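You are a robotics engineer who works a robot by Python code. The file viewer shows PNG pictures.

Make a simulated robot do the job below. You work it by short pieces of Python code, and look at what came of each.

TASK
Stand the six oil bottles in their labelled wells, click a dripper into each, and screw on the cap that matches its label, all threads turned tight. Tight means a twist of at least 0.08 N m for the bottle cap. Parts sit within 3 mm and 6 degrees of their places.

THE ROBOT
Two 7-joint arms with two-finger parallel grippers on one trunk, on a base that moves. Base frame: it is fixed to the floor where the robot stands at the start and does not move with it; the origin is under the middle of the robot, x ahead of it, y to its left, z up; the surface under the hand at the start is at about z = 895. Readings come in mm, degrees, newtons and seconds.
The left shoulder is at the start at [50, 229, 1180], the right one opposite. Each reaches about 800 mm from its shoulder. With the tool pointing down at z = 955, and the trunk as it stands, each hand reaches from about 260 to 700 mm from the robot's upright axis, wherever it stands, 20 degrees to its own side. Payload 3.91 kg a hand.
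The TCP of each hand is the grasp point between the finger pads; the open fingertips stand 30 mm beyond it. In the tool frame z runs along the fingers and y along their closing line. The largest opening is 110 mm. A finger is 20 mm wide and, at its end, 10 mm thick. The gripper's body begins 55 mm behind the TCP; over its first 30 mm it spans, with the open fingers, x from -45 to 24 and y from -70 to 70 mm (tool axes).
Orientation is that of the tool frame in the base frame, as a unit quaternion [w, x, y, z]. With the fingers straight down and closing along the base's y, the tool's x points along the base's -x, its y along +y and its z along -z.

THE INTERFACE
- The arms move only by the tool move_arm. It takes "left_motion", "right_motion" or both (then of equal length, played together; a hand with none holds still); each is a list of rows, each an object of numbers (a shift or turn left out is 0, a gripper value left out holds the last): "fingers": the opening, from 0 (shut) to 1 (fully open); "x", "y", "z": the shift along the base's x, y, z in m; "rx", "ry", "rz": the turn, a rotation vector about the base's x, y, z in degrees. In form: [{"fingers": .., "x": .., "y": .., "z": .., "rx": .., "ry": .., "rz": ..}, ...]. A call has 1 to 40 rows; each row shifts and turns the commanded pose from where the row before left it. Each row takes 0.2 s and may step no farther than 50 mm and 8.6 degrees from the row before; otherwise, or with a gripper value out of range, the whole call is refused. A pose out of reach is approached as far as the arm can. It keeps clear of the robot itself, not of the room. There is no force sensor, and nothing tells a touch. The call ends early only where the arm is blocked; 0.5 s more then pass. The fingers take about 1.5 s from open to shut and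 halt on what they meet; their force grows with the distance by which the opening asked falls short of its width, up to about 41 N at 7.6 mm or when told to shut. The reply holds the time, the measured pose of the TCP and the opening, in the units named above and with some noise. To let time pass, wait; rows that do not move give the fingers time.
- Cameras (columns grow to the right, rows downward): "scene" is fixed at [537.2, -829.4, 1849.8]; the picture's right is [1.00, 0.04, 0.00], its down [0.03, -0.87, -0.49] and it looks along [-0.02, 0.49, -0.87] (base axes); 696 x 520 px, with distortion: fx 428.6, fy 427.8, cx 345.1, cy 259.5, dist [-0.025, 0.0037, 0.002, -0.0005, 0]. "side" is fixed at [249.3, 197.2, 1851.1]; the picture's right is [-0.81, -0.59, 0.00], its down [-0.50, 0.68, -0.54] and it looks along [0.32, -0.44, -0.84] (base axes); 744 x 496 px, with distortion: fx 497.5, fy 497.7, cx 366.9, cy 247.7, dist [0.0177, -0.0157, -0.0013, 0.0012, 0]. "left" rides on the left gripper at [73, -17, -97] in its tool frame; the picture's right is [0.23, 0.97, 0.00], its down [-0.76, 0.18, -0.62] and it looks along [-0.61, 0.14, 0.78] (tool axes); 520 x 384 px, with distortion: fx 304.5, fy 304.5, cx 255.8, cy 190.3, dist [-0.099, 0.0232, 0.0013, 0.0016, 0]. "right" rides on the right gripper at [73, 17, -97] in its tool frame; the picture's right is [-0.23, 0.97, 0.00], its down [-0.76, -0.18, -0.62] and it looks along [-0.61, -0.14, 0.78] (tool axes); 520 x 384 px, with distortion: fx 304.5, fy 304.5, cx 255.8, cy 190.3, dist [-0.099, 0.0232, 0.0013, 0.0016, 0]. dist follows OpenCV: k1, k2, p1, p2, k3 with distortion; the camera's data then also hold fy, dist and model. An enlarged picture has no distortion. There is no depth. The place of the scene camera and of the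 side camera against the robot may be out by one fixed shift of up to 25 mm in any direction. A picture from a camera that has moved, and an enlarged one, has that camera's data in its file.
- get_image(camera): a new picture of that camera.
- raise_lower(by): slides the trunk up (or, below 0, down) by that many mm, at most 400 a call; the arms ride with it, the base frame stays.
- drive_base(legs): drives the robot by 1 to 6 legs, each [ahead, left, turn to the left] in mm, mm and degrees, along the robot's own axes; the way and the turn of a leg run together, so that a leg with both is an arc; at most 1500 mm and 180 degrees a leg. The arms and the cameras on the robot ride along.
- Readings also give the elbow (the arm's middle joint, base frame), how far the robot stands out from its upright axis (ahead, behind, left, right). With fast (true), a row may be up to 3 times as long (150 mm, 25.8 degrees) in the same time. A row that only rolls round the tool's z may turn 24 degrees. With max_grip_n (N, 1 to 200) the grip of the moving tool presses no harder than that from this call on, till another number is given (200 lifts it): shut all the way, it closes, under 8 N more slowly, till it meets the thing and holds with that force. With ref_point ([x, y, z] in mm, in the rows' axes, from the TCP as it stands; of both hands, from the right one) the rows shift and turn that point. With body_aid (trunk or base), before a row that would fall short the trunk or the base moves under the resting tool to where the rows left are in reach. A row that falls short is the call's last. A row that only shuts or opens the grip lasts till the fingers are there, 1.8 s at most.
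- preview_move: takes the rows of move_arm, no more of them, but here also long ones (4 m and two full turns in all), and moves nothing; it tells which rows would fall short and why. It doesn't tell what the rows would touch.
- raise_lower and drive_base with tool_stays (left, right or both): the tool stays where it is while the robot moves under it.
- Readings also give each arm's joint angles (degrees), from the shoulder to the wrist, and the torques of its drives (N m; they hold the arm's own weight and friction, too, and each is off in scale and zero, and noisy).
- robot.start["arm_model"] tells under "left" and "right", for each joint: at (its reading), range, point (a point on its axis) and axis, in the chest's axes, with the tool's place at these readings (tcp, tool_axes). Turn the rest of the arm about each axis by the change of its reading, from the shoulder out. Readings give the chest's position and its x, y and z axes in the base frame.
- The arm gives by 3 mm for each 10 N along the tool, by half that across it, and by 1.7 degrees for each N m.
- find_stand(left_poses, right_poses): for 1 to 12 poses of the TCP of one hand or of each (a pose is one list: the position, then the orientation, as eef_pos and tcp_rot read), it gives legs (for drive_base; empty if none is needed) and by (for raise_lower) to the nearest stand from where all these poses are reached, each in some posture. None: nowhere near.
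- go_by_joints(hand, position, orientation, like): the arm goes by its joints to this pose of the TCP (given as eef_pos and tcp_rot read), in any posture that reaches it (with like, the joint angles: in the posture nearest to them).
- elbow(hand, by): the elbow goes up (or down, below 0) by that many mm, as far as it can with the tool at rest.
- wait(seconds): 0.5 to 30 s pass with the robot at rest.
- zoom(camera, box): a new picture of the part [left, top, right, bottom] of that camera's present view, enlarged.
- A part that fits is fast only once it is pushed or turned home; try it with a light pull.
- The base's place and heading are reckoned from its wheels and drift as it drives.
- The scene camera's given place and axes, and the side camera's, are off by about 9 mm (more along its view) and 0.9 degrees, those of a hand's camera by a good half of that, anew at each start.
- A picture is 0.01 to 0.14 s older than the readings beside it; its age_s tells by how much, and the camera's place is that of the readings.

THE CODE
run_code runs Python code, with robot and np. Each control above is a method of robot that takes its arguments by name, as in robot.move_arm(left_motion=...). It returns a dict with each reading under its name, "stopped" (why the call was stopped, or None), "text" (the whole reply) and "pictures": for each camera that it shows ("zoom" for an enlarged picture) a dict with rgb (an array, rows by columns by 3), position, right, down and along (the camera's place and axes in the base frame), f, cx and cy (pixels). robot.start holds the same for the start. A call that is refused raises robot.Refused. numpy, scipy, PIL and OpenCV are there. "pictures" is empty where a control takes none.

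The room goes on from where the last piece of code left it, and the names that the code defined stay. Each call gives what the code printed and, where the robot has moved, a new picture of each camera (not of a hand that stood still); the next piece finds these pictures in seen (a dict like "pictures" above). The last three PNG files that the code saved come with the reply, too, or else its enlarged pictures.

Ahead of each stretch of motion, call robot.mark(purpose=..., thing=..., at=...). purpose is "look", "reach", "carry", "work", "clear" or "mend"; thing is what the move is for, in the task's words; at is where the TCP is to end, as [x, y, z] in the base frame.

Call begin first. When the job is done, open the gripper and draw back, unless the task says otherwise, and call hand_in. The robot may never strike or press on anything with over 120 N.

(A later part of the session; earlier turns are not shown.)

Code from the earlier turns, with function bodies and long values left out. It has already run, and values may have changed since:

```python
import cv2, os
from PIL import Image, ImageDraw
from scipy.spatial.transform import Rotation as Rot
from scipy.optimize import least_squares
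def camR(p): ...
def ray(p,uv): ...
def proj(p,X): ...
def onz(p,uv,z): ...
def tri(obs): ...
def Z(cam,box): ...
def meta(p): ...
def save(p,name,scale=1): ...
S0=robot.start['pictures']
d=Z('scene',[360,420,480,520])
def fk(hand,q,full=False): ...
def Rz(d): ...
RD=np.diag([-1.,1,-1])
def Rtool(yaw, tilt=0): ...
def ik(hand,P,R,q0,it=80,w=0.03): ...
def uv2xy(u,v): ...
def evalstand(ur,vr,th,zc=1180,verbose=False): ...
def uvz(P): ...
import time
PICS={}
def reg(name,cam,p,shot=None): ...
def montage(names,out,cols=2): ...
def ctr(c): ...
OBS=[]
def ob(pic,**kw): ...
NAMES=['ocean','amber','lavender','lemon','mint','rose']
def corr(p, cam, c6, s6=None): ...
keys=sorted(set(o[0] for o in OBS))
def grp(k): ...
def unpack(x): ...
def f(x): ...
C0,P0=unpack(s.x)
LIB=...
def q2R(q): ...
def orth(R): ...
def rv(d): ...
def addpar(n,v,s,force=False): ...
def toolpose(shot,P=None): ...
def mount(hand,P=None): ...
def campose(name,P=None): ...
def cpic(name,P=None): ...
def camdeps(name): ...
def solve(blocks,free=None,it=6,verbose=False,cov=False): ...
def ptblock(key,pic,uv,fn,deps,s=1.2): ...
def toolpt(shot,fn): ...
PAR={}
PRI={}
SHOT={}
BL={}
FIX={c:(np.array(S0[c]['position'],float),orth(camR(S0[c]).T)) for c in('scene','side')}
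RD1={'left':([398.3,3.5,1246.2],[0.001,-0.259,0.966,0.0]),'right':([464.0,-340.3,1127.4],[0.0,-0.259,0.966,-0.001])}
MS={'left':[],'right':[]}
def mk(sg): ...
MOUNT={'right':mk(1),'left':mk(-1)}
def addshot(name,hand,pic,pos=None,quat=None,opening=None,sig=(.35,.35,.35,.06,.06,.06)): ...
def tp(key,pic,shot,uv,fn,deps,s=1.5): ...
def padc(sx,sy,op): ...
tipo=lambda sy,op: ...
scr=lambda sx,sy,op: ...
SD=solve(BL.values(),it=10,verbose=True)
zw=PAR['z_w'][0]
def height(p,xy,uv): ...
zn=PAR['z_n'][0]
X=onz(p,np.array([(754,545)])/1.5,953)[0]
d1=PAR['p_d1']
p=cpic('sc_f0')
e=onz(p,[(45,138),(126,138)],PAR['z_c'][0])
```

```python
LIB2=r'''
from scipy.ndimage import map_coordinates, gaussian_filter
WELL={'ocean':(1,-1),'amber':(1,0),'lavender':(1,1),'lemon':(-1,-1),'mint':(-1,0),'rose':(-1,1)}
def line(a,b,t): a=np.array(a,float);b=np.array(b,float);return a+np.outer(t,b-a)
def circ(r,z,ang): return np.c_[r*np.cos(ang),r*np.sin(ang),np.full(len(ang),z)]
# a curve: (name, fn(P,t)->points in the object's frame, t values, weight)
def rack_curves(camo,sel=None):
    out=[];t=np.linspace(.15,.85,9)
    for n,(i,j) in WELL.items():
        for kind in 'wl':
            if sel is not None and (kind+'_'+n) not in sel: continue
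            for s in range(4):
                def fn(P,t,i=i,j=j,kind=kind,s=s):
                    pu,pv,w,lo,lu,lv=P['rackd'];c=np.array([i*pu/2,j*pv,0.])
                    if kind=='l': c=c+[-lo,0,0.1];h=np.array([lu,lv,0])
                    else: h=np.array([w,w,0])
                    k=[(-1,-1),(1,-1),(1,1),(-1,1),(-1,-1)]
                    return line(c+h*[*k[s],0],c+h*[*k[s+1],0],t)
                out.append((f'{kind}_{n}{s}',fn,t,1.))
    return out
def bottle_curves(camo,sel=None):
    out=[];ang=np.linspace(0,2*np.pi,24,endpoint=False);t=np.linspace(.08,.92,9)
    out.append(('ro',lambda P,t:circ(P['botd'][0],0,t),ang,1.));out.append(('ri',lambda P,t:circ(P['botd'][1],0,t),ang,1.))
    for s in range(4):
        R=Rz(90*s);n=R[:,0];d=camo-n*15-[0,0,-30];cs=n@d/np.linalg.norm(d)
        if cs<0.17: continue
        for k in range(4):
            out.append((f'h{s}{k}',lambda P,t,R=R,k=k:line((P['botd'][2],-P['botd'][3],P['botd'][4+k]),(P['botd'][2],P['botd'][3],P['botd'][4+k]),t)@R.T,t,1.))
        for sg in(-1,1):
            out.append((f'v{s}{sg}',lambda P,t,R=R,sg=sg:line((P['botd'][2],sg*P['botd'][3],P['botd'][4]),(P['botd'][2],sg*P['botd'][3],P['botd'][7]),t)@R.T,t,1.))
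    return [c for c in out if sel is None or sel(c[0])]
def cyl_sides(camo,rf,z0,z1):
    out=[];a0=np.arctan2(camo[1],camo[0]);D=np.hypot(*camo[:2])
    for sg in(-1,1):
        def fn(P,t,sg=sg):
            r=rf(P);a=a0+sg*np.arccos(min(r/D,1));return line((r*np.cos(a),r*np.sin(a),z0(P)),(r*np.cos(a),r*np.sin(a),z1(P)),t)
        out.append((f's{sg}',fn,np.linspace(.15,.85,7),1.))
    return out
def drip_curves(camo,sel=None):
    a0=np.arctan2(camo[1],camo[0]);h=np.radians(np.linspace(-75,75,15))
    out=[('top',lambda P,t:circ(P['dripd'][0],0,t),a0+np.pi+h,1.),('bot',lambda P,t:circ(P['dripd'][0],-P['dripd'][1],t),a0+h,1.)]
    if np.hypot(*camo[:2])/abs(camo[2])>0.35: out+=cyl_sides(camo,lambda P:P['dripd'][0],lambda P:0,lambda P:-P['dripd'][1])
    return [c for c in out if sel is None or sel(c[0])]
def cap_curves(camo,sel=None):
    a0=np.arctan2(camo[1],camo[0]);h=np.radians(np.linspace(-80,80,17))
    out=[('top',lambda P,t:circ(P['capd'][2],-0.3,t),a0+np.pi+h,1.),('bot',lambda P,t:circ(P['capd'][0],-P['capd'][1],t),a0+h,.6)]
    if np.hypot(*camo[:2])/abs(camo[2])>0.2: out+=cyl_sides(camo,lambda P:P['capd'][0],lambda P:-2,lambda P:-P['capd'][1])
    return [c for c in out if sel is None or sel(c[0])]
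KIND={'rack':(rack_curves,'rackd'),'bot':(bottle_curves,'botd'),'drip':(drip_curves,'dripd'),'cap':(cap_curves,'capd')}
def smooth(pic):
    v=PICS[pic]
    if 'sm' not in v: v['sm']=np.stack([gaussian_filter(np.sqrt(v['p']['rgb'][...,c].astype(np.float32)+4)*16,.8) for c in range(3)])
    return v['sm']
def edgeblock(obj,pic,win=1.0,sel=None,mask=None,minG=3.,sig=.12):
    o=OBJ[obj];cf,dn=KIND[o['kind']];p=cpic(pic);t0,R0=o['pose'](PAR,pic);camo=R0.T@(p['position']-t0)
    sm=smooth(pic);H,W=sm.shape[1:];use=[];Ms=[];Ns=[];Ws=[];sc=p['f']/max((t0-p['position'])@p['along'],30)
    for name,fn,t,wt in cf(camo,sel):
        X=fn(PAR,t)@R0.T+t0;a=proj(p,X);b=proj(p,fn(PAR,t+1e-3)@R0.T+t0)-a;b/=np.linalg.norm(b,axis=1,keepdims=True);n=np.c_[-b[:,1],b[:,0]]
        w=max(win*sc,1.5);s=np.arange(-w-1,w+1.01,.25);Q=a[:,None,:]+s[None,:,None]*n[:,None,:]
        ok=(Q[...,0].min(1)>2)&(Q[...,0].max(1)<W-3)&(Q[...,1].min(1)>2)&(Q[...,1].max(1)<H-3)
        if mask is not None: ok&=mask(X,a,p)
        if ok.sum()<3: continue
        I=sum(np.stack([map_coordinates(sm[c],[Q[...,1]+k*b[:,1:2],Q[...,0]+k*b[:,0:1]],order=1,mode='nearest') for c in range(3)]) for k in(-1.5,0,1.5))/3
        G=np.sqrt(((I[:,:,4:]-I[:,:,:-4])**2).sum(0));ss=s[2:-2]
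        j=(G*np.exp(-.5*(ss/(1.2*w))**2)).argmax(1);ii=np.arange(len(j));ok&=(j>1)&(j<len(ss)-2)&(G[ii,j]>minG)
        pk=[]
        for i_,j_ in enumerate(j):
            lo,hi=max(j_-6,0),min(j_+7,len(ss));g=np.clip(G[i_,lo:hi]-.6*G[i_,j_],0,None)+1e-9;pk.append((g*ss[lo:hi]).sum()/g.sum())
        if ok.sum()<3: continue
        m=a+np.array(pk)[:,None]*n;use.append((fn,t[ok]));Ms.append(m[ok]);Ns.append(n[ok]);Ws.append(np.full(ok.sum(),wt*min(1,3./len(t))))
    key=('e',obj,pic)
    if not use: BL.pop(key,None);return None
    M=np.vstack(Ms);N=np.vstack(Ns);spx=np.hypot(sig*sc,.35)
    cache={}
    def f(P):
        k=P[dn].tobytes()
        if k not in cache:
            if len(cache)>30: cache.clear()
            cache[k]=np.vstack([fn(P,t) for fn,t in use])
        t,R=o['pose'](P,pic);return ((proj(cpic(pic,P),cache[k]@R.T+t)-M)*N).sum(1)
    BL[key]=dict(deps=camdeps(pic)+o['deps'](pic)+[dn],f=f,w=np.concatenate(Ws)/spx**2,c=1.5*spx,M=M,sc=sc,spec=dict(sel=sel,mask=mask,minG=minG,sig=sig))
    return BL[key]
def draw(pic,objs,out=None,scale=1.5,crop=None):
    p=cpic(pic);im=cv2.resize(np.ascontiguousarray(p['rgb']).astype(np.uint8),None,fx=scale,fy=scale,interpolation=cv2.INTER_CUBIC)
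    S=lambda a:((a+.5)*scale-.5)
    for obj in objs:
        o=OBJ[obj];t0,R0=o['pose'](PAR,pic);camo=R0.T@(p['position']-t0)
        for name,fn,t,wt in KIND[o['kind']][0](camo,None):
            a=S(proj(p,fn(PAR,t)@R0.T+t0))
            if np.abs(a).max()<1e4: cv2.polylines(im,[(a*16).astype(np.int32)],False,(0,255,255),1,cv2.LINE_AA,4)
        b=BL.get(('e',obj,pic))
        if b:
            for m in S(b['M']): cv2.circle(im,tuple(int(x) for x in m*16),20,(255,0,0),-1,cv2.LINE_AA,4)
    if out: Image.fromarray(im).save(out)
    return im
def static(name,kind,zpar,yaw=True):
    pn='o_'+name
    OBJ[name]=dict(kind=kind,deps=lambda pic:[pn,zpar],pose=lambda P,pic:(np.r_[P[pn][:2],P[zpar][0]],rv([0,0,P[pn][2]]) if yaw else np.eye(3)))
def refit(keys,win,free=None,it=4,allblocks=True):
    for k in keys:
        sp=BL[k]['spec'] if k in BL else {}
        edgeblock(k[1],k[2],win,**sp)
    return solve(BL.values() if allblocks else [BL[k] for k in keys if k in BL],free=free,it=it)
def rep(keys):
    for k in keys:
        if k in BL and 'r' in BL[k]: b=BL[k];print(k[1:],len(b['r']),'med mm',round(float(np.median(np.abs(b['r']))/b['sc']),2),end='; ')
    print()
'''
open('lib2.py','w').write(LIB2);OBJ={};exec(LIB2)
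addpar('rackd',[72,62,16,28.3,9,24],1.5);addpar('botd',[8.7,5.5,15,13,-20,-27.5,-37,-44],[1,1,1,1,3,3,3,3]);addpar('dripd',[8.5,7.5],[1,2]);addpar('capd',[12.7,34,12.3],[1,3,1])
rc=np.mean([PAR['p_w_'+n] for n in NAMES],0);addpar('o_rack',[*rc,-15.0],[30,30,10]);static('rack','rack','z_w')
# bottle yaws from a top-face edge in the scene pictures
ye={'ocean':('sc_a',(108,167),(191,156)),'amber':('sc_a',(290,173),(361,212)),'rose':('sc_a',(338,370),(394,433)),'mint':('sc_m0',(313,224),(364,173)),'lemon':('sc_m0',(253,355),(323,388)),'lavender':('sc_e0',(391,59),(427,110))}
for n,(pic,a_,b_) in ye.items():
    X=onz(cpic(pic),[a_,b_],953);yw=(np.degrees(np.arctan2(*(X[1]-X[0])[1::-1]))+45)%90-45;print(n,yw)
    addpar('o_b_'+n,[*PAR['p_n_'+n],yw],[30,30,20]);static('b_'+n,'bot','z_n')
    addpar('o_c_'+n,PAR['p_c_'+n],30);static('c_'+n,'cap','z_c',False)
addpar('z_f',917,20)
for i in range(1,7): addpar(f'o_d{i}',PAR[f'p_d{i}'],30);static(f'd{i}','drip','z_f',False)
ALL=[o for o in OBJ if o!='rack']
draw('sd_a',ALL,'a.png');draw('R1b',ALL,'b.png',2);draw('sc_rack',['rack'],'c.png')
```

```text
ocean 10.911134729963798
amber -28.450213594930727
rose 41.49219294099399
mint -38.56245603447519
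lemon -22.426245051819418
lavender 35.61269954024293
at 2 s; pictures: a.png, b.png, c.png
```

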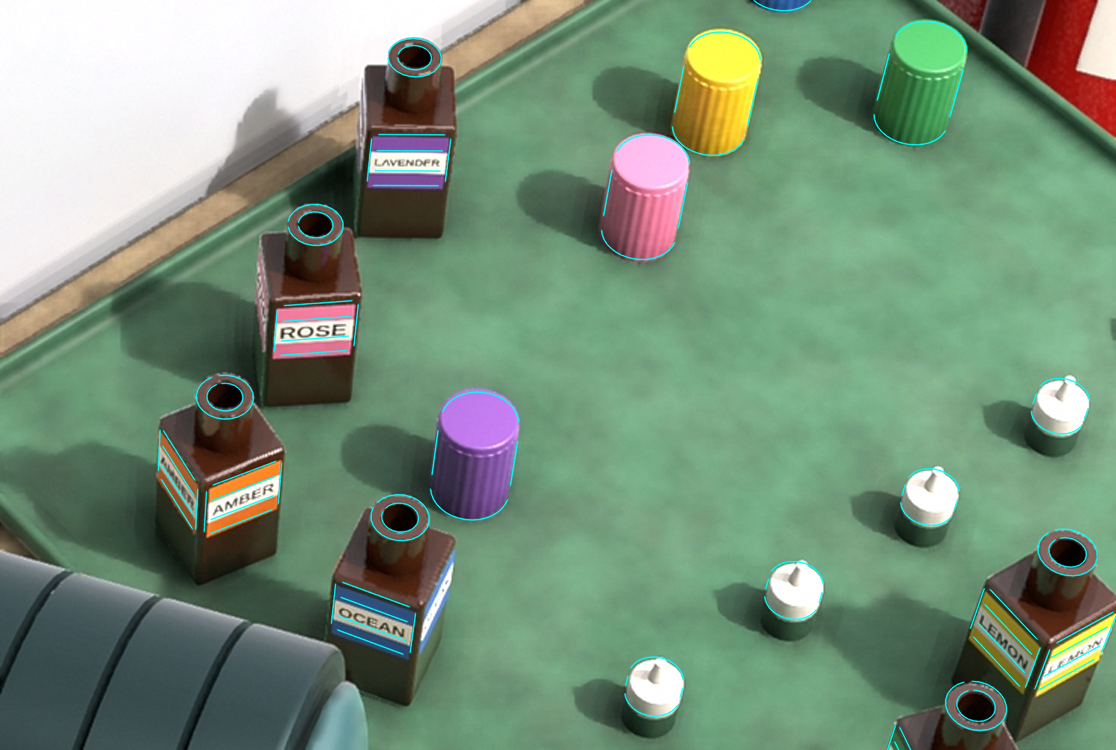

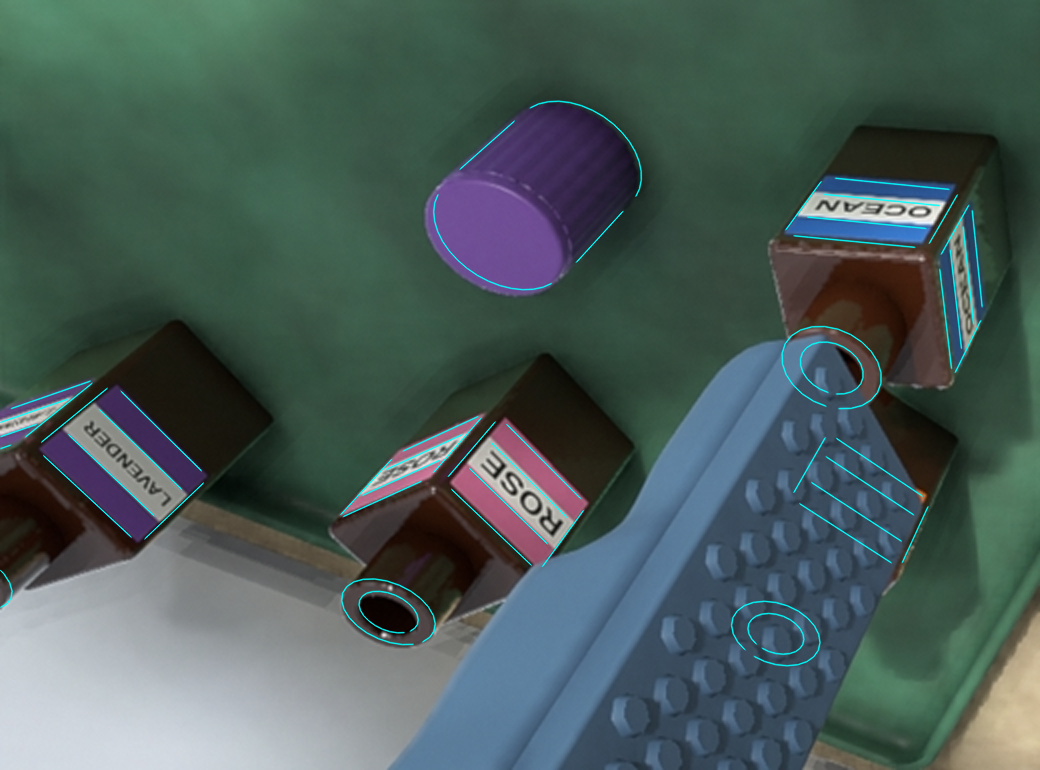

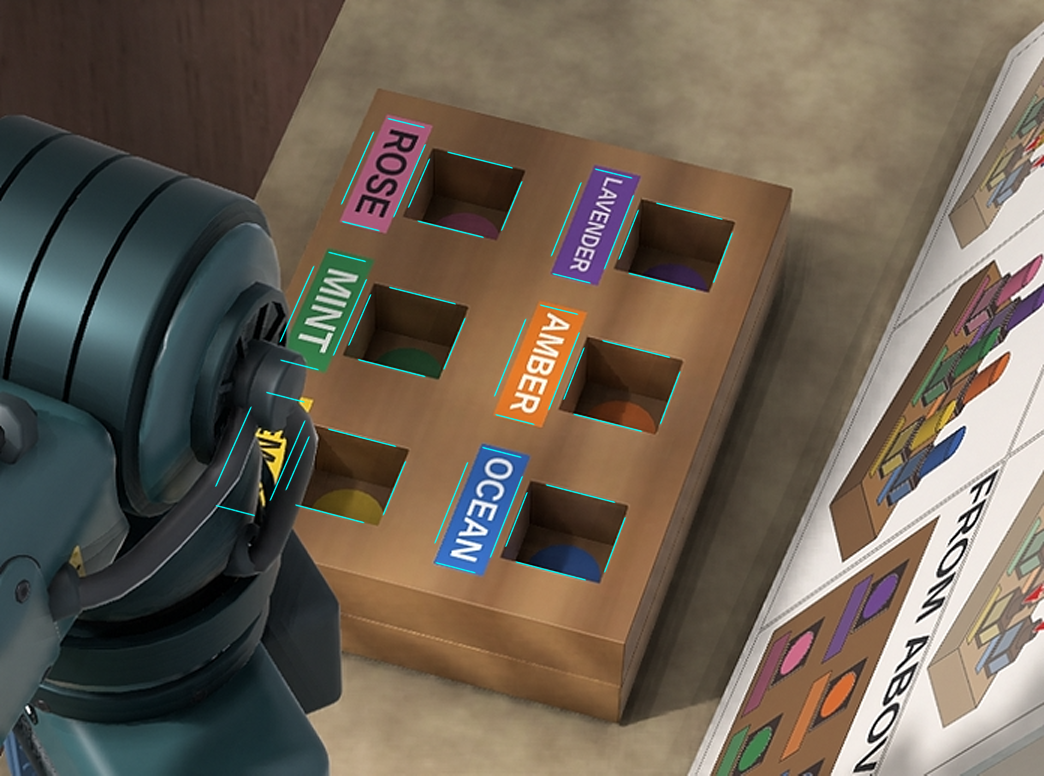

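```python
LIB3=r'''
def gripboxes(p,R,op,cam=False):
    B=[]
    for s in(-1,1):
        B.append((np.array([0,s*(op/2+5),20.]),[11,6.2,11.2]));B.append((np.array([0,s*(op/2+7.5),-22.]),[11,8.7,34]))
    B.append((np.array([0,0,-72.]),[24.5,62,19]))
    if cam: B+= [(np.array([0,0,-150.]),[48,55,75]),(np.array([73,17,-108.]),[22,22,22])]
    return [(p+R@c,R,np.array(h)) for c,h in B]
def objboxes(obj,pic):
    o=OBJ[obj];t,R=o['pose'](PAR,pic);k=o['kind']
    B={'bot':[([0,0,-43.5],[15.3,15.3,27.3]),([0,0,-8],[8.5,8.5,8.5])],'cap':[([0,0,-17],[12.3,12.3,17.5])],'drip':[([0,0,-4],[8,8,4.5]),([0,0,5],[2.7,2.7,5])],'rack':[([-6,0,-22],[71,97,21])]}[k]
    return [(t+R@np.array(c,float),R,np.array(h,float)) for c,h in B]
def hidden(o,X,boxes):
    h=np.zeros(len(X),bool)
    for c,R,hh in boxes:
        a=R.T@(o-c);d=(X-o)@R;d=np.where(np.abs(d)<1e-9,1e-9,d)
        t1=(-hh-a)/d;t2=(hh-a)/d;lo=np.minimum(t1,t2).max(1);hi=np.maximum(t1,t2).min(1)
        h|=(lo<hi)&(lo<1)&(hi>0)
    return h
def automask(obj,pic,others=None,extra=()):
    v=PICS[pic];B=list(extra)
    if v['shot']:
        p,R=toolpose(v['shot']);B+=gripboxes(p,R,SHOT[v['shot']]['open'])
    for o in (others if others is not None else LIVE):
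        if o!=obj: B+=objboxes(o,pic)
    return lambda X,a,p:~hidden(np.array(p['position']),X,B)
def inview(obj,pic,m=10):
    t,R=OBJ[obj]['pose'](PAR,pic);p=cpic(pic)
    if (t-p['position'])@p['along']<20: return False
    a=proj(p,t)[0];H,W=p['rgb'].shape[:2];return -m<a[0]<W+m and -m<a[1]<H+m
'''
open('lib3.py','w').write(LIB3);exec(LIB3)
LIVE=list(OBJ)
PAR['rackd'][3]=27.3;PAR['botd'][4:8]=[-20.5,-26.8,-37.8,-44]
EK=[]
def addv(pic,objs,win=1.2,**kw):
    ks=[]
    for o in objs:
        b=edgeblock(o,pic,win,mask=automask(o,pic,kw.get('others'),kw.get('extra',())),sel=kw.get('sel'))
        if b: ks.append(('e',o,pic))
    return ks
EK+=addv('sc_a',['b_ocean','b_amber','b_rose','c_lavender'])
EK+=addv('sd_a',['b_ocean','b_amber','b_rose','b_lavender','b_lemon','c_lavender','c_rose','c_lemon','c_mint','d2','d3','d4','d5'])
EK+=addv('sc_m0',['b_mint','b_lemon','d1','d2','d3','d4']);EK+=addv('sc_f0',['c_amber','d4','d5','d6']);EK+=addv('sc_e0',['b_lavender','c_rose','c_lemon','c_mint','c_ocean'])
EK+=addv('sd_fR',['b_mint','b_lemon','d1','d4']);EK+=addv('sd_b',['c_amber','d6'])
EK+=addv('R1a',['d1','d2','d3','c_lavender']);EK+=addv('R1b',['b_ocean','b_rose','b_lavender','c_lavender'])
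EK+=addv('R1f2',['rack']);EK+=addv('L1',['rack'])
allr=[k+'_'+n for k in 'wl' for n in NAMES]
EK+=addv('sc_rack',['rack'],sel=[s for s in allr if s not in('w_lemon','l_lemon','l_mint')])
EK+=addv('sd_rack',['rack'],sel=[s for s in allr if 'lemon' not in s and 'ocean' not in s])
for k in [k for k in BL if k[0]=='pt']: del BL[k]
t0=time.time();solve(BL.values(),it=5)
for w in (1.0,.6,.5): SD=refit(EK,w)
print(time.time()-t0)
for n in SD: print(n,PAR[n],SD[n])
rep(EK)
draw('sd_a',ALL,'a.png');draw('R1b',ALL,'b.png',2);draw('L1',['rack'],'c.png',2)
```

```text
10.977402210235596
s_L1 [ 0.11 -0.06  0.02  0.01  0.01  0.  ] [0.33 0.35 0.34 0.06 0.06 0.06]
s_R1 [-0.12  0.06 -0.03 -0.01  0.    0.01] [0.33 0.35 0.34 0.05 0.06 0.06]
cam_scene [ 15.49 -10.75  -5.62  -0.9    0.5   -0.82] [1.2  0.69 1.76 0.03 0.06 0.07]
cam_side [-6.55 -5.39  7.22  0.25 -0.12  0.1 ] [0.81 0.65 1.71 0.02 0.05 0.07]
cam_left [-2.68 -0.75 -8.41 -0.27 -0.24  0.22] [1.1  1.01 0.7  0.12 0.14 0.11]
cam_right [ 3.62  2.25  0.76 -0.18  0.33  0.04] [0.23 0.32 0.5  0.08 0.07 0.07]
z_n [969.85] [0.81]
z_c [934.36] [0.88]
z_w [938.27] [0.89]
pad [ 9.73  0.68 29.99] [0.15 0.21 0.29]
tipo [ 9.96 29.67] [0.48 0.45]
screw [  5.32  17.55 -50.11] [0.17 0.74 0.97]
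rackd [72.05 61.96 15.93 26.9   8.   24.97] [0.16 0.13 0.04 0.07 0.03 0.06]
botd [  8.69   5.32  15.15  12.63 -21.39 -28.6  -38.66 -45.87] [0.04 0.04 0.04 0.03 0.1  0.1  0.12 0.13]
dripd [8.15 8.1 ] [0.03 0.14]
capd [12.93 35.27 12.42] [0.04 0.2  0.08]
o_rack [541.16 -11.8  -14.97] [0.47 0.69 0.08]
o_b_ocean [ 582.04 -428.13   12.49] [0.58 0.5  0.16]
o_c_ocean [ 631.01 -760.18] [1.01 1.08]
o_b_amber [ 651.01 -436.58  -26.87] [0.68 0.56 0.19]
o_c_amber [ 356.15 -611.14] [0.67 0.8 ]
o_b_rose [ 667.76 -510.89   40.17] [0.77 0.66 0.18]
o_c_rose [ 610.09 -628.92] [0.82 0.83]
o_b_mint [ 410.03 -467.51  -36.43] [0.49 0.53 0.16]
o_c_mint [ 561.04 -730.51] [0.9  1.01]
o_b_lemon [ 414.96 -533.49  -21.23] [0.57 0.64 0.14]
o_c_lemon [ 615.17 -685.31] [0.89 0.94]
o_b_lavender [ 682.35 -591.24   34.44] [0.87 0.79 0.21]
o_c_lavender [ 596.61 -501.84] [0.67 0.61]
z_f [917.1] [0.9]
o_d1 [ 518.91 -400.69] [0.48 0.45]
o_d2 [ 502.87 -458.51] [0.52 0.52]
o_d3 [ 486.79 -516.31] [0.58 0.61]
o_d4 [ 470.71 -574.19] [0.63 0.71]
o_d5 [ 454.67 -632.04] [0.7  0.82]
o_d6 [ 438.62 -689.84] [0.77 0.93]
('b_ocean', 'sc_a') 102 med mm 0.05; ('b_amber', 'sc_a') 102 med mm 0.06; ('b_rose', 'sc_a') 99 med mm 0.06; ('c_lavender', 'sc_a') 48 med mm 0.08; ('b_ocean', 'sd_a') 102 med mm 0.05; ('b_amber', 'sd_a') 156 med mm 0.08; ('b_rose', 'sd_a') 102 med mm 0.07; ('b_lavender', 'sd_a') 102 med mm 0.09; ('b_lemon', 'sd_a') 151 med mm 0.08; ('c_lavender', 'sd_a') 48 med mm 0.09; ('c_rose', 'sd_a') 48 med mm 0.08; ('c_lemon', 'sd_a') 43 med mm 0.11; ('c_mint', 'sd_a') 48 med mm 0.09; ('d2', 'sd_a') 43 med mm 0.13; ('d3', 'sd_a') 43 med mm 0.12; ('d4', 'sd_a') 44 med mm 0.08; ('d5', 'sd_a') 44 med mm 0.08; ('b_mint', 'sc_m0') 154 med mm 0.09; ('b_lemon', 'sc_m0') 156 med mm 0.06; ('d1', 'sc_m0') 44 med mm 0.07; ('d2',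 'sc_m0') 44 med mm 0.06; ('d3', 'sc_m0') 30 med mm 0.08; ('d4', 'sc_m0') 30 med mm 0.08; ('c_amber', 'sc_f0') 47 med mm 0.05; ('d4', 'sc_f0') 30 med mm 0.09; ('d5', 'sc_f0') 30 med mm 0.08; ('d6', 'sc_f0') 30 med mm 0.07; ('b_lavender', 'sc_e0') 102 med mm 0.1; ('c_rose', 'sc_e0') 48 med mm 0.07; ('c_lemon', 'sc_e0') 34 med mm 0.14; ('c_mint', 'sc_e0') 34 med mm 0.19; ('c_ocean', 'sc_e0') 34 med mm 0.13; ('b_mint', 'sd_fR') 156 med mm 0.07; ('b_lemon', 'sd_fR') 156 med mm 0.06; ('d1', 'sd_fR') 44 med mm 0.07; ('d4', 'sd_fR') 43 med mm 0.08; ('c_amber', 'sd_b') 48 med mm 0.08; ('d6', 'sd_b') 27 med mm 0.11; ('d1', 'R1a') 44 med mm 0.05; ('d2', 'R1a') 44 med mm 0.03; ('d3', 'R1a') 44 med mm 0.04; ('c_lavender', 'R1a') 48 med mm 0.06; ('b_ocean', 'R1b') 111 med mm 0.05; ('b_rose', 'R1b') 134 med mm 0.08; ('b_lavender', 'R1b') 81 med mm 0.07; ('c_lavender', 'R1b') 48 med mm 0.07; ('rack', 'R1f2') 105 med mm 0.15; ('rack', 'L1') 424 med mm 0.09; ('rack', 'sc_rack') 324 med mm 0.12; ('rack', 'sd_rack') 288 med mm 0.06;
at 2 s; pictures: a.png, b.png, c.png
```

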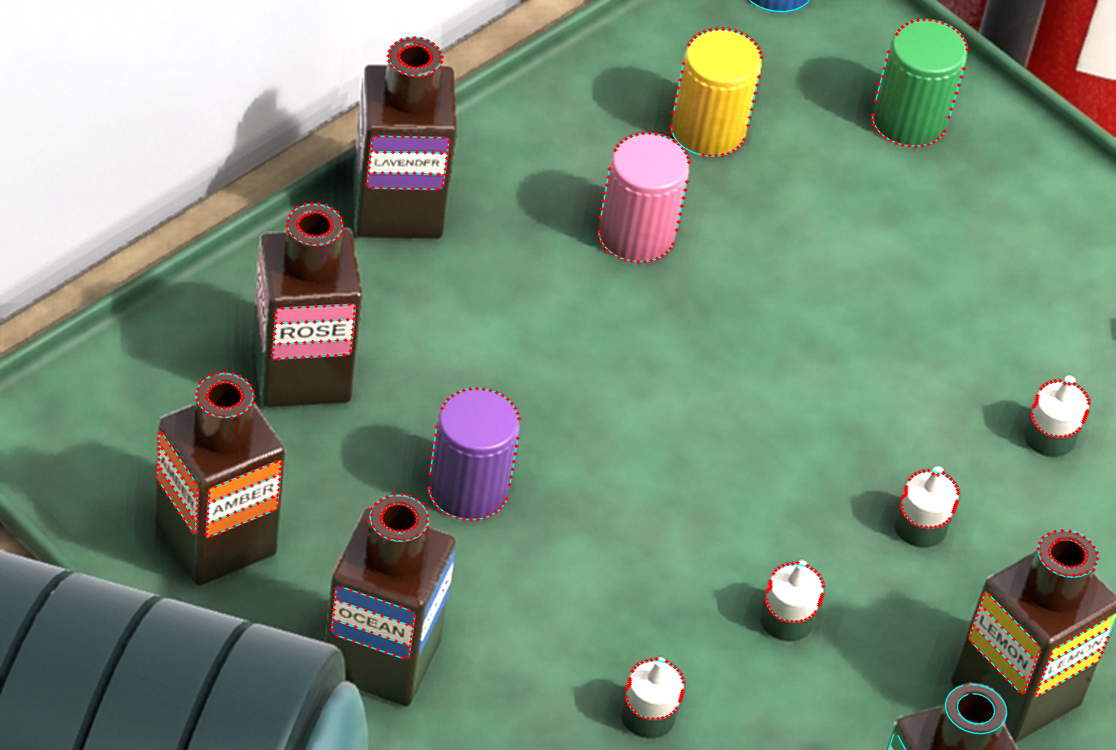

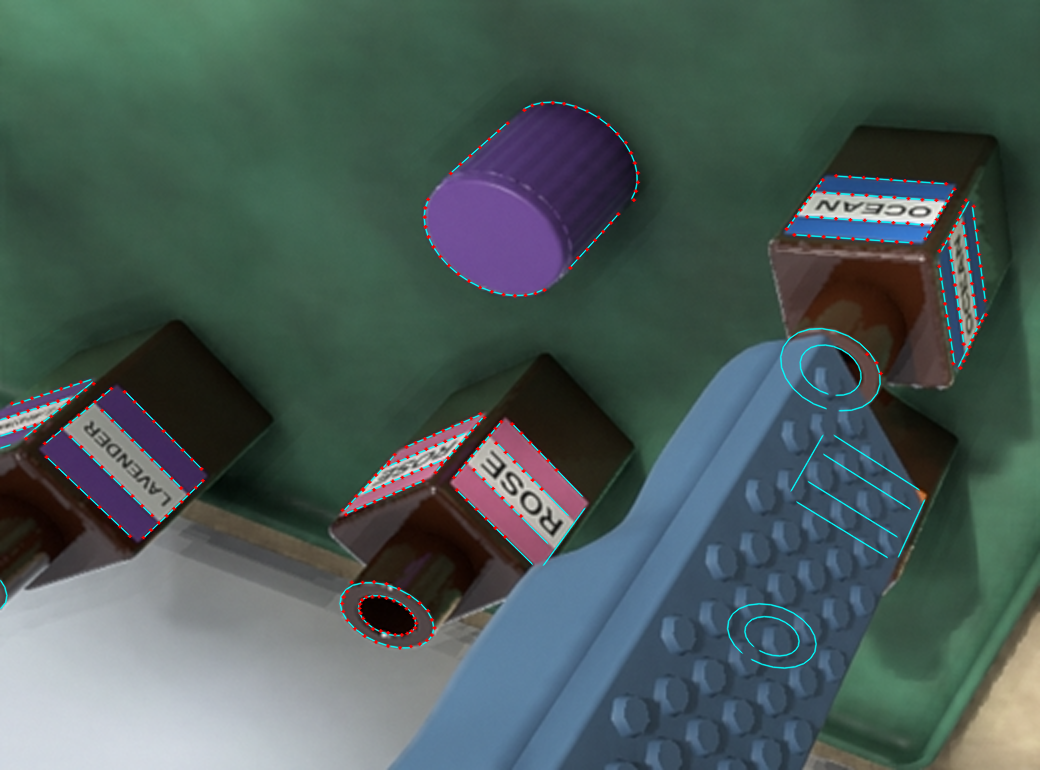

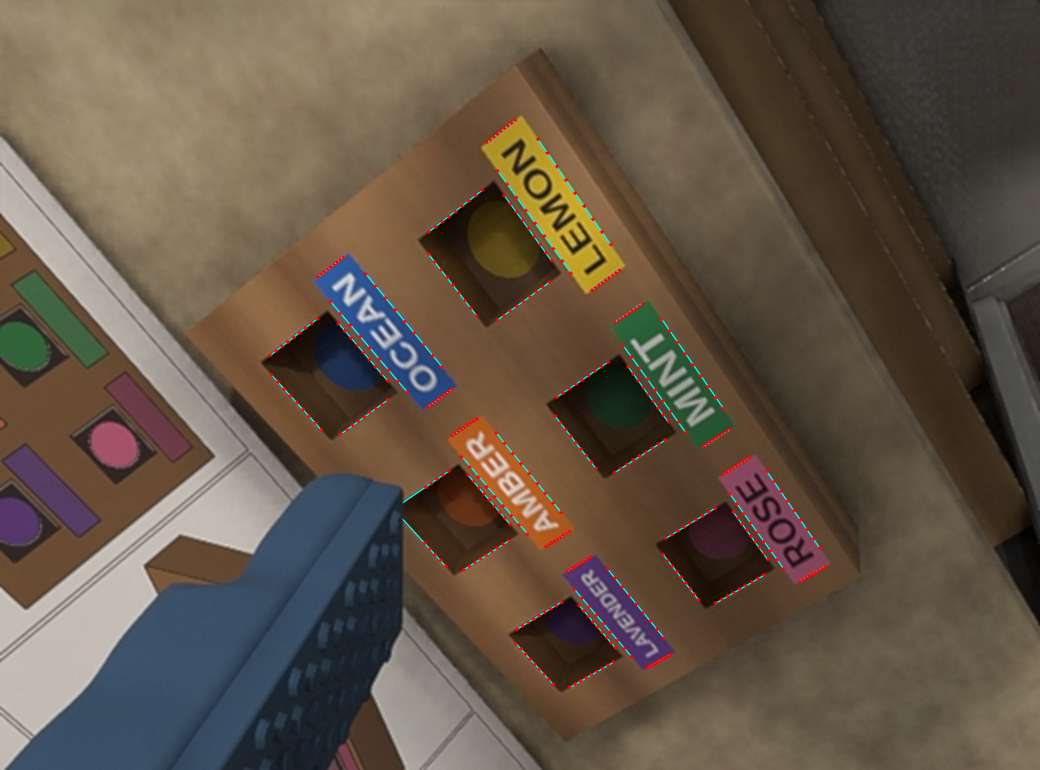

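```python
TY=-14.97;U=Rz(TY)[:,0];V=Rz(TY)[:,1]
def cp(cam,p,shot=None):
    PICS['_tmp']=dict(cam=cam,p=p,shot=shot);return cpic('_tmp')
dd=cp('scene',d)
print('wall/floor',uvz(onz(dd,[(100,352),(68,478)],0)));print('table back',uvz(onz(dd,[(245,338),(318,0)],895)), 'dark strip',uvz(onz(dd,[(256,341),(329,0)],895)))
xa=cp('scene',Z('scene',[290,470,420,520]));xb=cp('side',Z('side',[490,0,610,90]));ee=cp('side',e if isinstance(e,dict) else Z('side',[430,60,600,200]))
for z in (800,900,1000,1100,1150,1200): print(z,'scene hose',uvz(onz(xa,[(318,308),(285,302)],z)).ravel(),'side hose',uvz(onz(xb,[(200,340)],z)).ravel(),uvz(onz(ee,[(318,265)],z)).ravel())
p1=cpic('L1');p2=cpic('sd_rack');p3=cpic('sc_rack')
for n,uv,pp in [('lemon',(505/2,243/2),p1),('mint',(620/2,398/2),p1),('mint',(391,279),p2),('rose',(288,358),p2),('amber',(308,173),p2)]:
    i,j=WELL[n];c=PAR['o_rack'][:2]+(i*36*U+j*62*V)[:2];print(n,height(pp,c,uv),c)
print('front edge',uvz(onz(cpic('sc_m0'),[(168,0),(0,355)],895)))
x1=Z('left',[150,20,210,70]);save(x1,'a.png',1.5)
```

```text
wall/floor [[ 867.13 -606.25    0.  ]
 [ 866.88 -692.01    0.  ]]
table back [[ 861.95 -606.29  895.  ]
 [ 860.93 -474.97  895.  ]] dark strip [[ 866.32 -606.    895.  ]
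 [ 865.36 -473.57  895.  ]]
800 scene hose [ 768.65 -639.98  800.    755.09 -641.98  800.  ] side hose [  996.76 -1026.7    800.  ] [ 803.74 -728.29  800.  ]
900 scene hose [ 766.52 -641.08  900.    754.24 -642.89  900.  ] side hose [ 920.79 -904.42  900.  ] [ 746.19 -634.49  900.  ]
1000 scene hose [ 764.4  -642.18 1000.    753.39 -643.8  1000.  ] side hose [ 844.82 -782.15 1000.  ] [ 688.63 -540.69 1000.  ]
1100 scene hose [ 762.27 -643.28 1100.    752.54 -644.71 1100.  ] side hose [ 768.85 -659.87 1100.  ] [ 631.08 -446.89 1100.  ]
1150 scene hose [ 761.2  -643.83 1150.    752.12 -645.17 1150.  ] side hose [ 730.86 -598.74 1150.  ] [ 602.31 -399.99 1150.  ]
1200 scene hose [ 760.14 -644.38 1200.    751.7  -645.62 1200.  ] side hose [ 692.87 -537.6  1200.  ] [ 573.53 -353.09 1200.  ]
lemon [490.42 -61.14 918.43] [490.37 -62.4 ]
mint [506.18  -1.87 918.35] [506.38  -2.5 ]
mint [506.13  -2.82 916.26] [506.38  -2.5 ]
rose [522.02  56.67 915.92] [522.4   57.39]
amber [575.8  -21.31 913.13] [575.94 -21.1 ]
front edge [[ 414.43 -269.91  895.  ]
 [ 412.36 -437.49  895.  ]]
at 2 s; pictures: a.png
```

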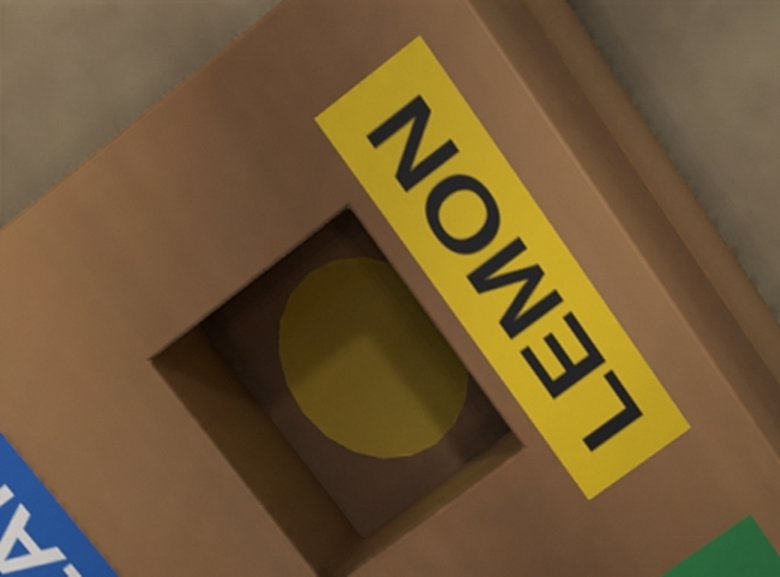

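```python
LIB4=r'''
def ypr(R):
    # yaw of the closing axis and outward tilt, roll
    e=Rot.from_matrix(R@RD).as_euler('ZYX',degrees=True);return np.array([e[0],-e[1],e[2]])
def traj(hand,wps,smooth_s=.35):
    # wps: dicts p, R, v (mm/s), w (deg/s), f (opening mm from this leg on), t (least time)
    p,R=CMD[hand];T=[0.];Ps=[p];Rs=[R];F=[]
    for w in wps:
        p2=np.array(w.get('p',Ps[-1]),float);R2=w.get('R',Rs[-1])
        dt=max(np.linalg.norm(p2-Ps[-1])/w.get('v',230),np.degrees(Rot.from_matrix(R2@Rs[-1].T).magnitude())/w.get('w',39),w.get('t',1e-3))
        if 'f' in w: F.append((T[-1]+w.get('fd',0)*dt,w['f']))
        T.append(T[-1]+dt);Ps.append(p2);Rs.append(R2)
    n=max(1,int(np.ceil((T[-1]+smooth_s)/.2-1e-6)));k=(n*.2-smooth_s)/T[-1];T=np.array(T)*k;Ps=np.array(Ps)
    from scipy.spatial.transform import Slerp
    sl=Slerp(T,Rot.from_matrix(np.array(Rs)));out=[]
    for i in range(1,n+1):
        tt=np.clip(i*.2-np.linspace(0,smooth_s,15),0,T[-1]);f=None
        for tf,v in F:
            if tf*k<=i*.2-.1+1e-9 or i==n: f=v
        out.append((np.array([np.interp(tt,T,Ps[:,j]).mean() for j in range(3)]),sl(tt).mean().as_matrix(),f))
    out[-1]=(Ps[-1],Rs[-1],out[-1][2]);return out
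def torows(hand,tr):
    p,R=CMD[hand];rows=[]
    for p2,R2,f in tr:
        d=(p2-p)/1000;r=Rot.from_matrix(R2@R.T).as_rotvec(degrees=True)
        row=dict(x=float(d[0]),y=float(d[1]),z=float(d[2]),rx=float(r[0]),ry=float(r[1]),rz=float(r[2]))
        if f is not None: row['fingers']=float(np.clip(f/110.,0,1))
        rows.append(row);p,R=p2,R2
    return rows
def status(r,hands=('right',)):
    for h in hands:
        p=np.array(r[h+'_eef_pos']);R=q2R(r[h+'_tcp_rot'])
        print(h,'t',r['time_s'],'pos',p,'err',p-CMD[h][0],'rot err',Rot.from_matrix(R@CMD[h][1].T).as_rotvec(degrees=True),'open',r[h+'_opening'],'q',r[h+'_joint angles'],'tau',r[h+'_joint torques'],'elbow uvz',uvz(r[h+'_elbow'])[0].round(0),'chest z',r['chest position'][2])
    if r['stopped']: print('STOPPED',r['stopped'])
def run(trs,preview=False,quiet=False,**kw):
    global LAST
    n=max(len(t) for t in trs.values());args={}
    for h,t in trs.items():
        t=list(t)+[t[-1]]*(n-len(t));args[h+'_motion']=torows(h,t)
    if preview:
        r=robot.preview_move(**args);print(n,'rows:',r['text']);return r
    r=robot.move_arm(**args,**kw);LAST=r;LOG.append(r)
    for h,t in trs.items(): CMD[h]=(t[-1][0].copy(),t[-1][1].copy())
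    r.pop('pictures',None)
    if not quiet: status(r,list(trs))
    if r['stopped']: print(r['text']);raise RuntimeError('stopped: '+str(r['stopped']))
    return r
def go(wps,hand='right',smooth_s=.35,**kw): return run({hand:traj(hand,wps,smooth_s)},**kw)
def P3(u,v,z): return u*U+v*V+np.array([0,0,z])
def wellxy(n,P=None):
    P=P or PAR;i,j=WELL[n];o=P['o_rack'];return o[:2]+(Rz(o[2])@[i*P['rackd'][0]/2,j*P['rackd'][1],0])[:2]
'''
open('lib4.py','w').write(LIB4);exec(LIB4);LOG=[]
CMD={h:(toolpose(s)[0],toolpose(s)[1]) for h,s in(('left','L1'),('right','R1'))}
for h in CMD: print(CMD[h][0],ypr(CMD[h][1]))
def pv(P,R,hand='right'):
    r=robot.preview_move(**{hand+'_motion':torows(hand,[(np.array(P,float),R,None)])});return r['text']
for nm,P,R in [('blue',[631,-760.2,949],Rtool(-15)),('blue up',[631,-760.2,1000],Rtool(-15)),('yellow',[615,-685,949],Rtool(-15)),('lav',[682,-591,968],Rtool(-55.6,20)),('wlav',[*wellxy('lavender'),1060],Rtool(-15)),('mint',[410,-467,968],Rtool(-36)),('orange',[356,-611,949],Rtool(-15))]:
    print(nm,pv(P,R))
```

```text
[ 398.22    2.45 1246.34] [30.01  0.03 -0.  ]
[ 464.39 -340.54 1127.83] [30.02 -0.01 -0.08]
blue every row is in reach
blue up every row is in reach
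yellow every row is in reach
lav every row is in reach
wlav right hand would fall short: row 1 (row 1: joint 1, 2 at its end (1 is at the shoulder); short by 117.0 mm and 13.0 degrees; another posture of the arm reaches the last pose; with body_aid the robot looks for a place from which the rows are in reach)
mint every row is in reach
orange every row is in reach
at 2 s; pictures: scene, side
```

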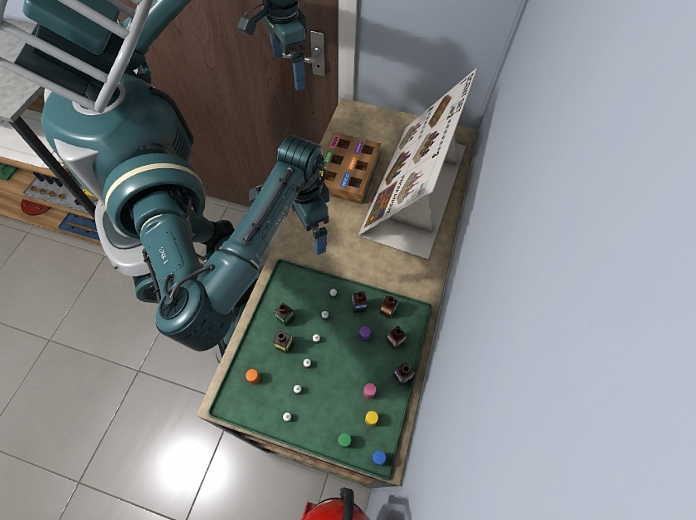

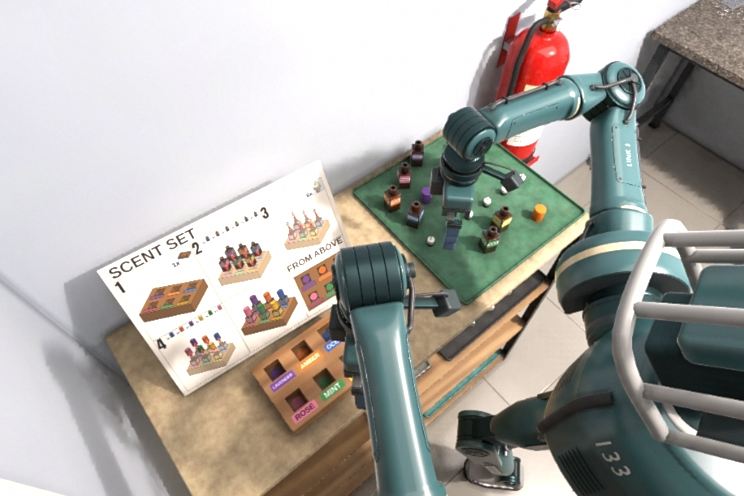

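```python
def pvs(seq,hand='right'):
    r=robot.preview_move(**{hand+'_motion':torows(hand,[(np.array(P,float),R,None) for P,R in seq])});return r['text']
B=lambda n,z:([*PAR['o_b_'+n][:2],z],Rtool(PAR['o_b_'+n][2]))
W=lambda n,z,yaw=-15:([*wellxy(n),z],Rtool(yaw))
print(pvs([B('ocean',1020),B('ocean',968),B('ocean',1040),W('ocean',1030),W('ocean',985),W('ocean',1040),B('amber',1030),B('amber',968),B('amber',1040),W('amber',1030),W('amber',985),W('lavender',1040)]))
print(pvs([B('ocean',1020),B('ocean',968),B('ocean',1040),W('ocean',1030)]))
chest=np.array([23.2,-178.7,1180.1]);Rb=Rz(30.02)
q=np.array([10.4,106.5,10.4,125.7,115.6,-96.8,37.2])
p,R,pts,_=fk('right',q,True);print(Rb@p+chest)
for nm,(P,R) in [('blue',([631,-760.2,949],Rtool(-15)))]:
    q2,ep,er,pts=ik('right',Rb.T@(np.array(P)-chest),Rb.T@R,[40,60,10,90,100,-80,20],it=150);print(q2,ep,np.linalg.norm(pts[5]-pts[1]))
```

```text
every row is in reach
every row is in reach
[ 463.24 -340.04 1128.08]
[ 54.1   78.32 -35.29  17.74  69.52 -89.27 -18.77] 5.284068947458901e-12 608.8460375574223
at 2 s; pictures: scene, side
```

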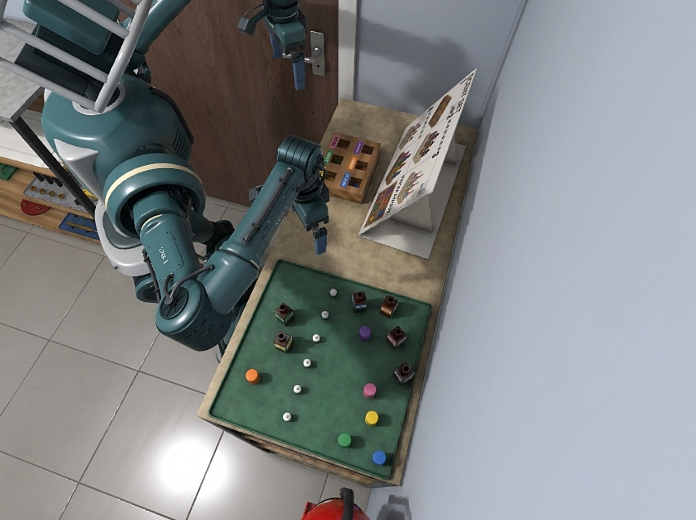

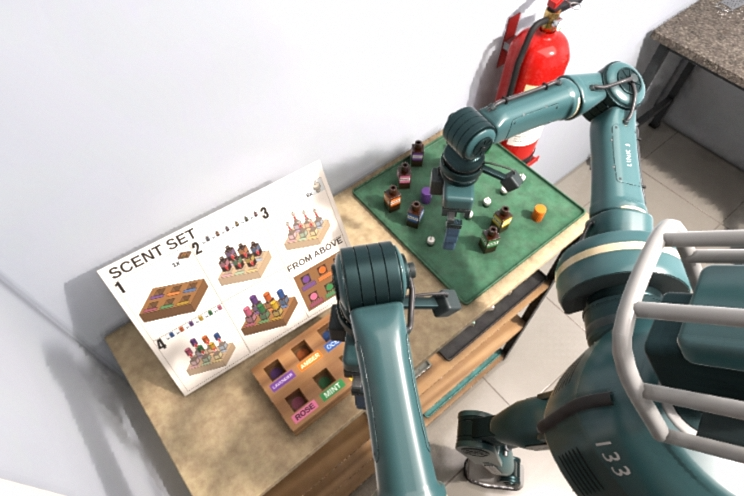

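```python
tl,Ml=mount('left');tgt=np.r_[PAR['o_rack'][:2],978];camw=P3(212,185,1078)
def fl(x):
    R=Rtool(x[0],x[1]);c=(R@Ml).T@(tgt-camw);return [304.5*c[0]/c[2]+255.8-262,304.5*c[1]/c[2]+190.3-125]
x=least_squares(fl,[-30,45]).x;RL=Rtool(*x);PL=camw-RL@tl;print(x,PL,uvz(PL),'tips',uvz(PL+RL@[0,65,30]),uvz(PL+RL@[0,-65,30]))
trL=traj('left',[dict(p=PL,R=RL)])
o=PAR['o_b_ocean']
trR=traj('right',[dict(p=[o[0]-10,o[1]+7,1050],R=Rtool(o[2]),f=48,v=130),dict(p=[*o[:2],1012],v=80)])
print(len(trL),len(trR))
r=run({'left':trL,'right':trR},preview=True)
q=np.array([119.3,4.7,-81.2,72.0,-64.4,108.4,-106.2])
for P,R,_ in trL:
    q,ep,er,pts=ik('left',Rb.T@(P-chest),Rb.T@R,q,it=20);print(q.round(0),round(ep,1),uvz(Rb@pts[3]+chest).round(0))
```

```text
[-32.34  46.56] [ 372.7    72.83 1063.51] [[ 341.24  166.63 1063.51]] tips [[ 381.43  222.17 1042.88]] [[ 342.63   98.09 1042.88]]
12 11
12 rows: every row is in reach
[ 125.    7.  -90.   75.  -58.  101. -110.] 0.0 [[ 111.  222. 1357.]]
[ 126.   10.  -93.   82.  -59.   94. -114.] 0.0 [[  94.  233. 1360.]]
[ 125.   15.  -93.   89.  -63.   88. -117.] 0.0 [[  77.  250. 1353.]]
[ 123.   19.  -93.   96.  -67.   83. -120.] 0.0 [[  63.  267. 1341.]]
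[ 120.   23.  -92.  103.  -73.   78. -123.] 0.0 [[  48.  284. 1325.]]
[ 116.   28.  -91.  109.  -79.   73. -127.] 0.0 [[  33.  300. 1305.]]
[ 112.   32.  -90.  114.  -85.   69. -131.] 0.0 [[  17.  314. 1282.]]
[ 107.   36.  -90.  118.  -90.   64. -136.] 0.0 [[   0.  326. 1257.]]
[ 102.   41.  -89.  121.  -95.   60. -143.] 0.0 [[ -18.  334. 1231.]]
[  96.   45.  -88.  123.  -99.   54. -151.] 0.0 [[ -37.  340. 1206.]]
[  91.   48.  -86.  124. -101.   50. -159.] 0.0 [[ -54.  341. 1185.]]
[  88.   49.  -85.  124. -101.   49. -163.] 0.0 [[ -59.  341. 1174.]]
at 2 s; pictures: scene, side
```

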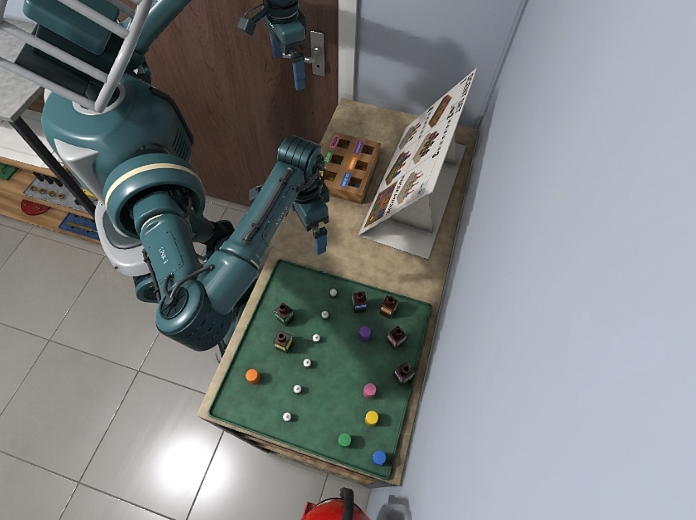

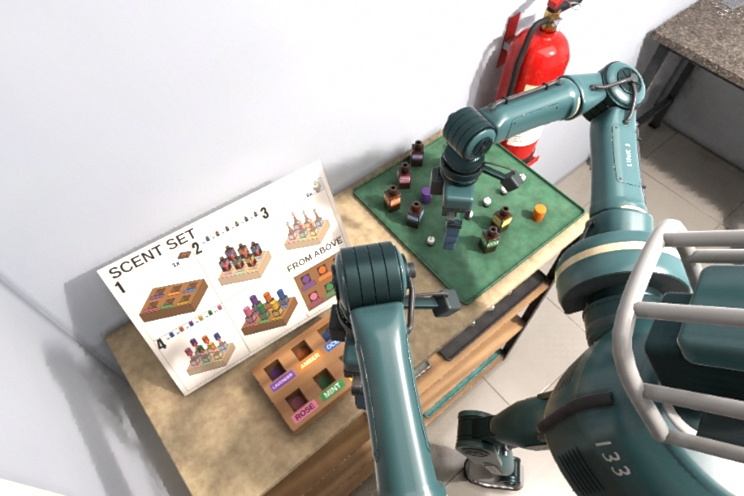

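```python
camw=P3(192,175,1080)
x=least_squares(fl,[-30,45]).x;RL=Rtool(*x);PL=camw-RL@tl;print(x,PL,uvz(PL),'tips',uvz(PL+RL@[0,65,30]),uvz(PL+RL@[0,-65,30]))
trL=traj('left',[dict(p=PL,R=RL)])
r=run({'left':trL,'right':trR},preview=True)
assert 'every row' in r['text']
robot.mark(purpose='reach',thing='ocean oil bottle',at=[float(o[0]),float(o[1]),962.])
r=run({'left':trL,'right':trR})
```

```text
[-30.04  47.14] [ 352.87   73.12 1066.81] [[ 322.    161.79 1066.81]] tips [[ 360.13  218.84 1046.4 ]] [[ 326.34   93.31 1046.4 ]]
12 rows: every row is in reach
left t 5.2 pos [ 353.4   73.5 1069.1] err [0.53 0.38 2.29] rot err [ 0.28 -0.06 -0.19] open 110.1 q [91.6, 52.3, -87.9, 129.4, -104.3, 47.5, -156.8] tau [9.09, 0.14, 5.37, -0.5, -0.11, -0.73, 0.03] elbow uvz [ -77.  341. 1186.] chest z 1179.3
right t 5.2 pos [ 581.8 -427.4 1013.4] err [-0.24  0.73  1.4 ] rot err [-0.14  0.22 -0.09] open 47.6 q [13.7, 96.6, -14.9, 103.9, 96.0, -87.6, 29.7] tau [4.67, 11.39, 5.58, -1.21, -0.18, -0.01, 0.11] elbow uvz [ 493. -503. 1216.] chest z 1179.3
at 5 s; pictures: scene, right, left, side
```

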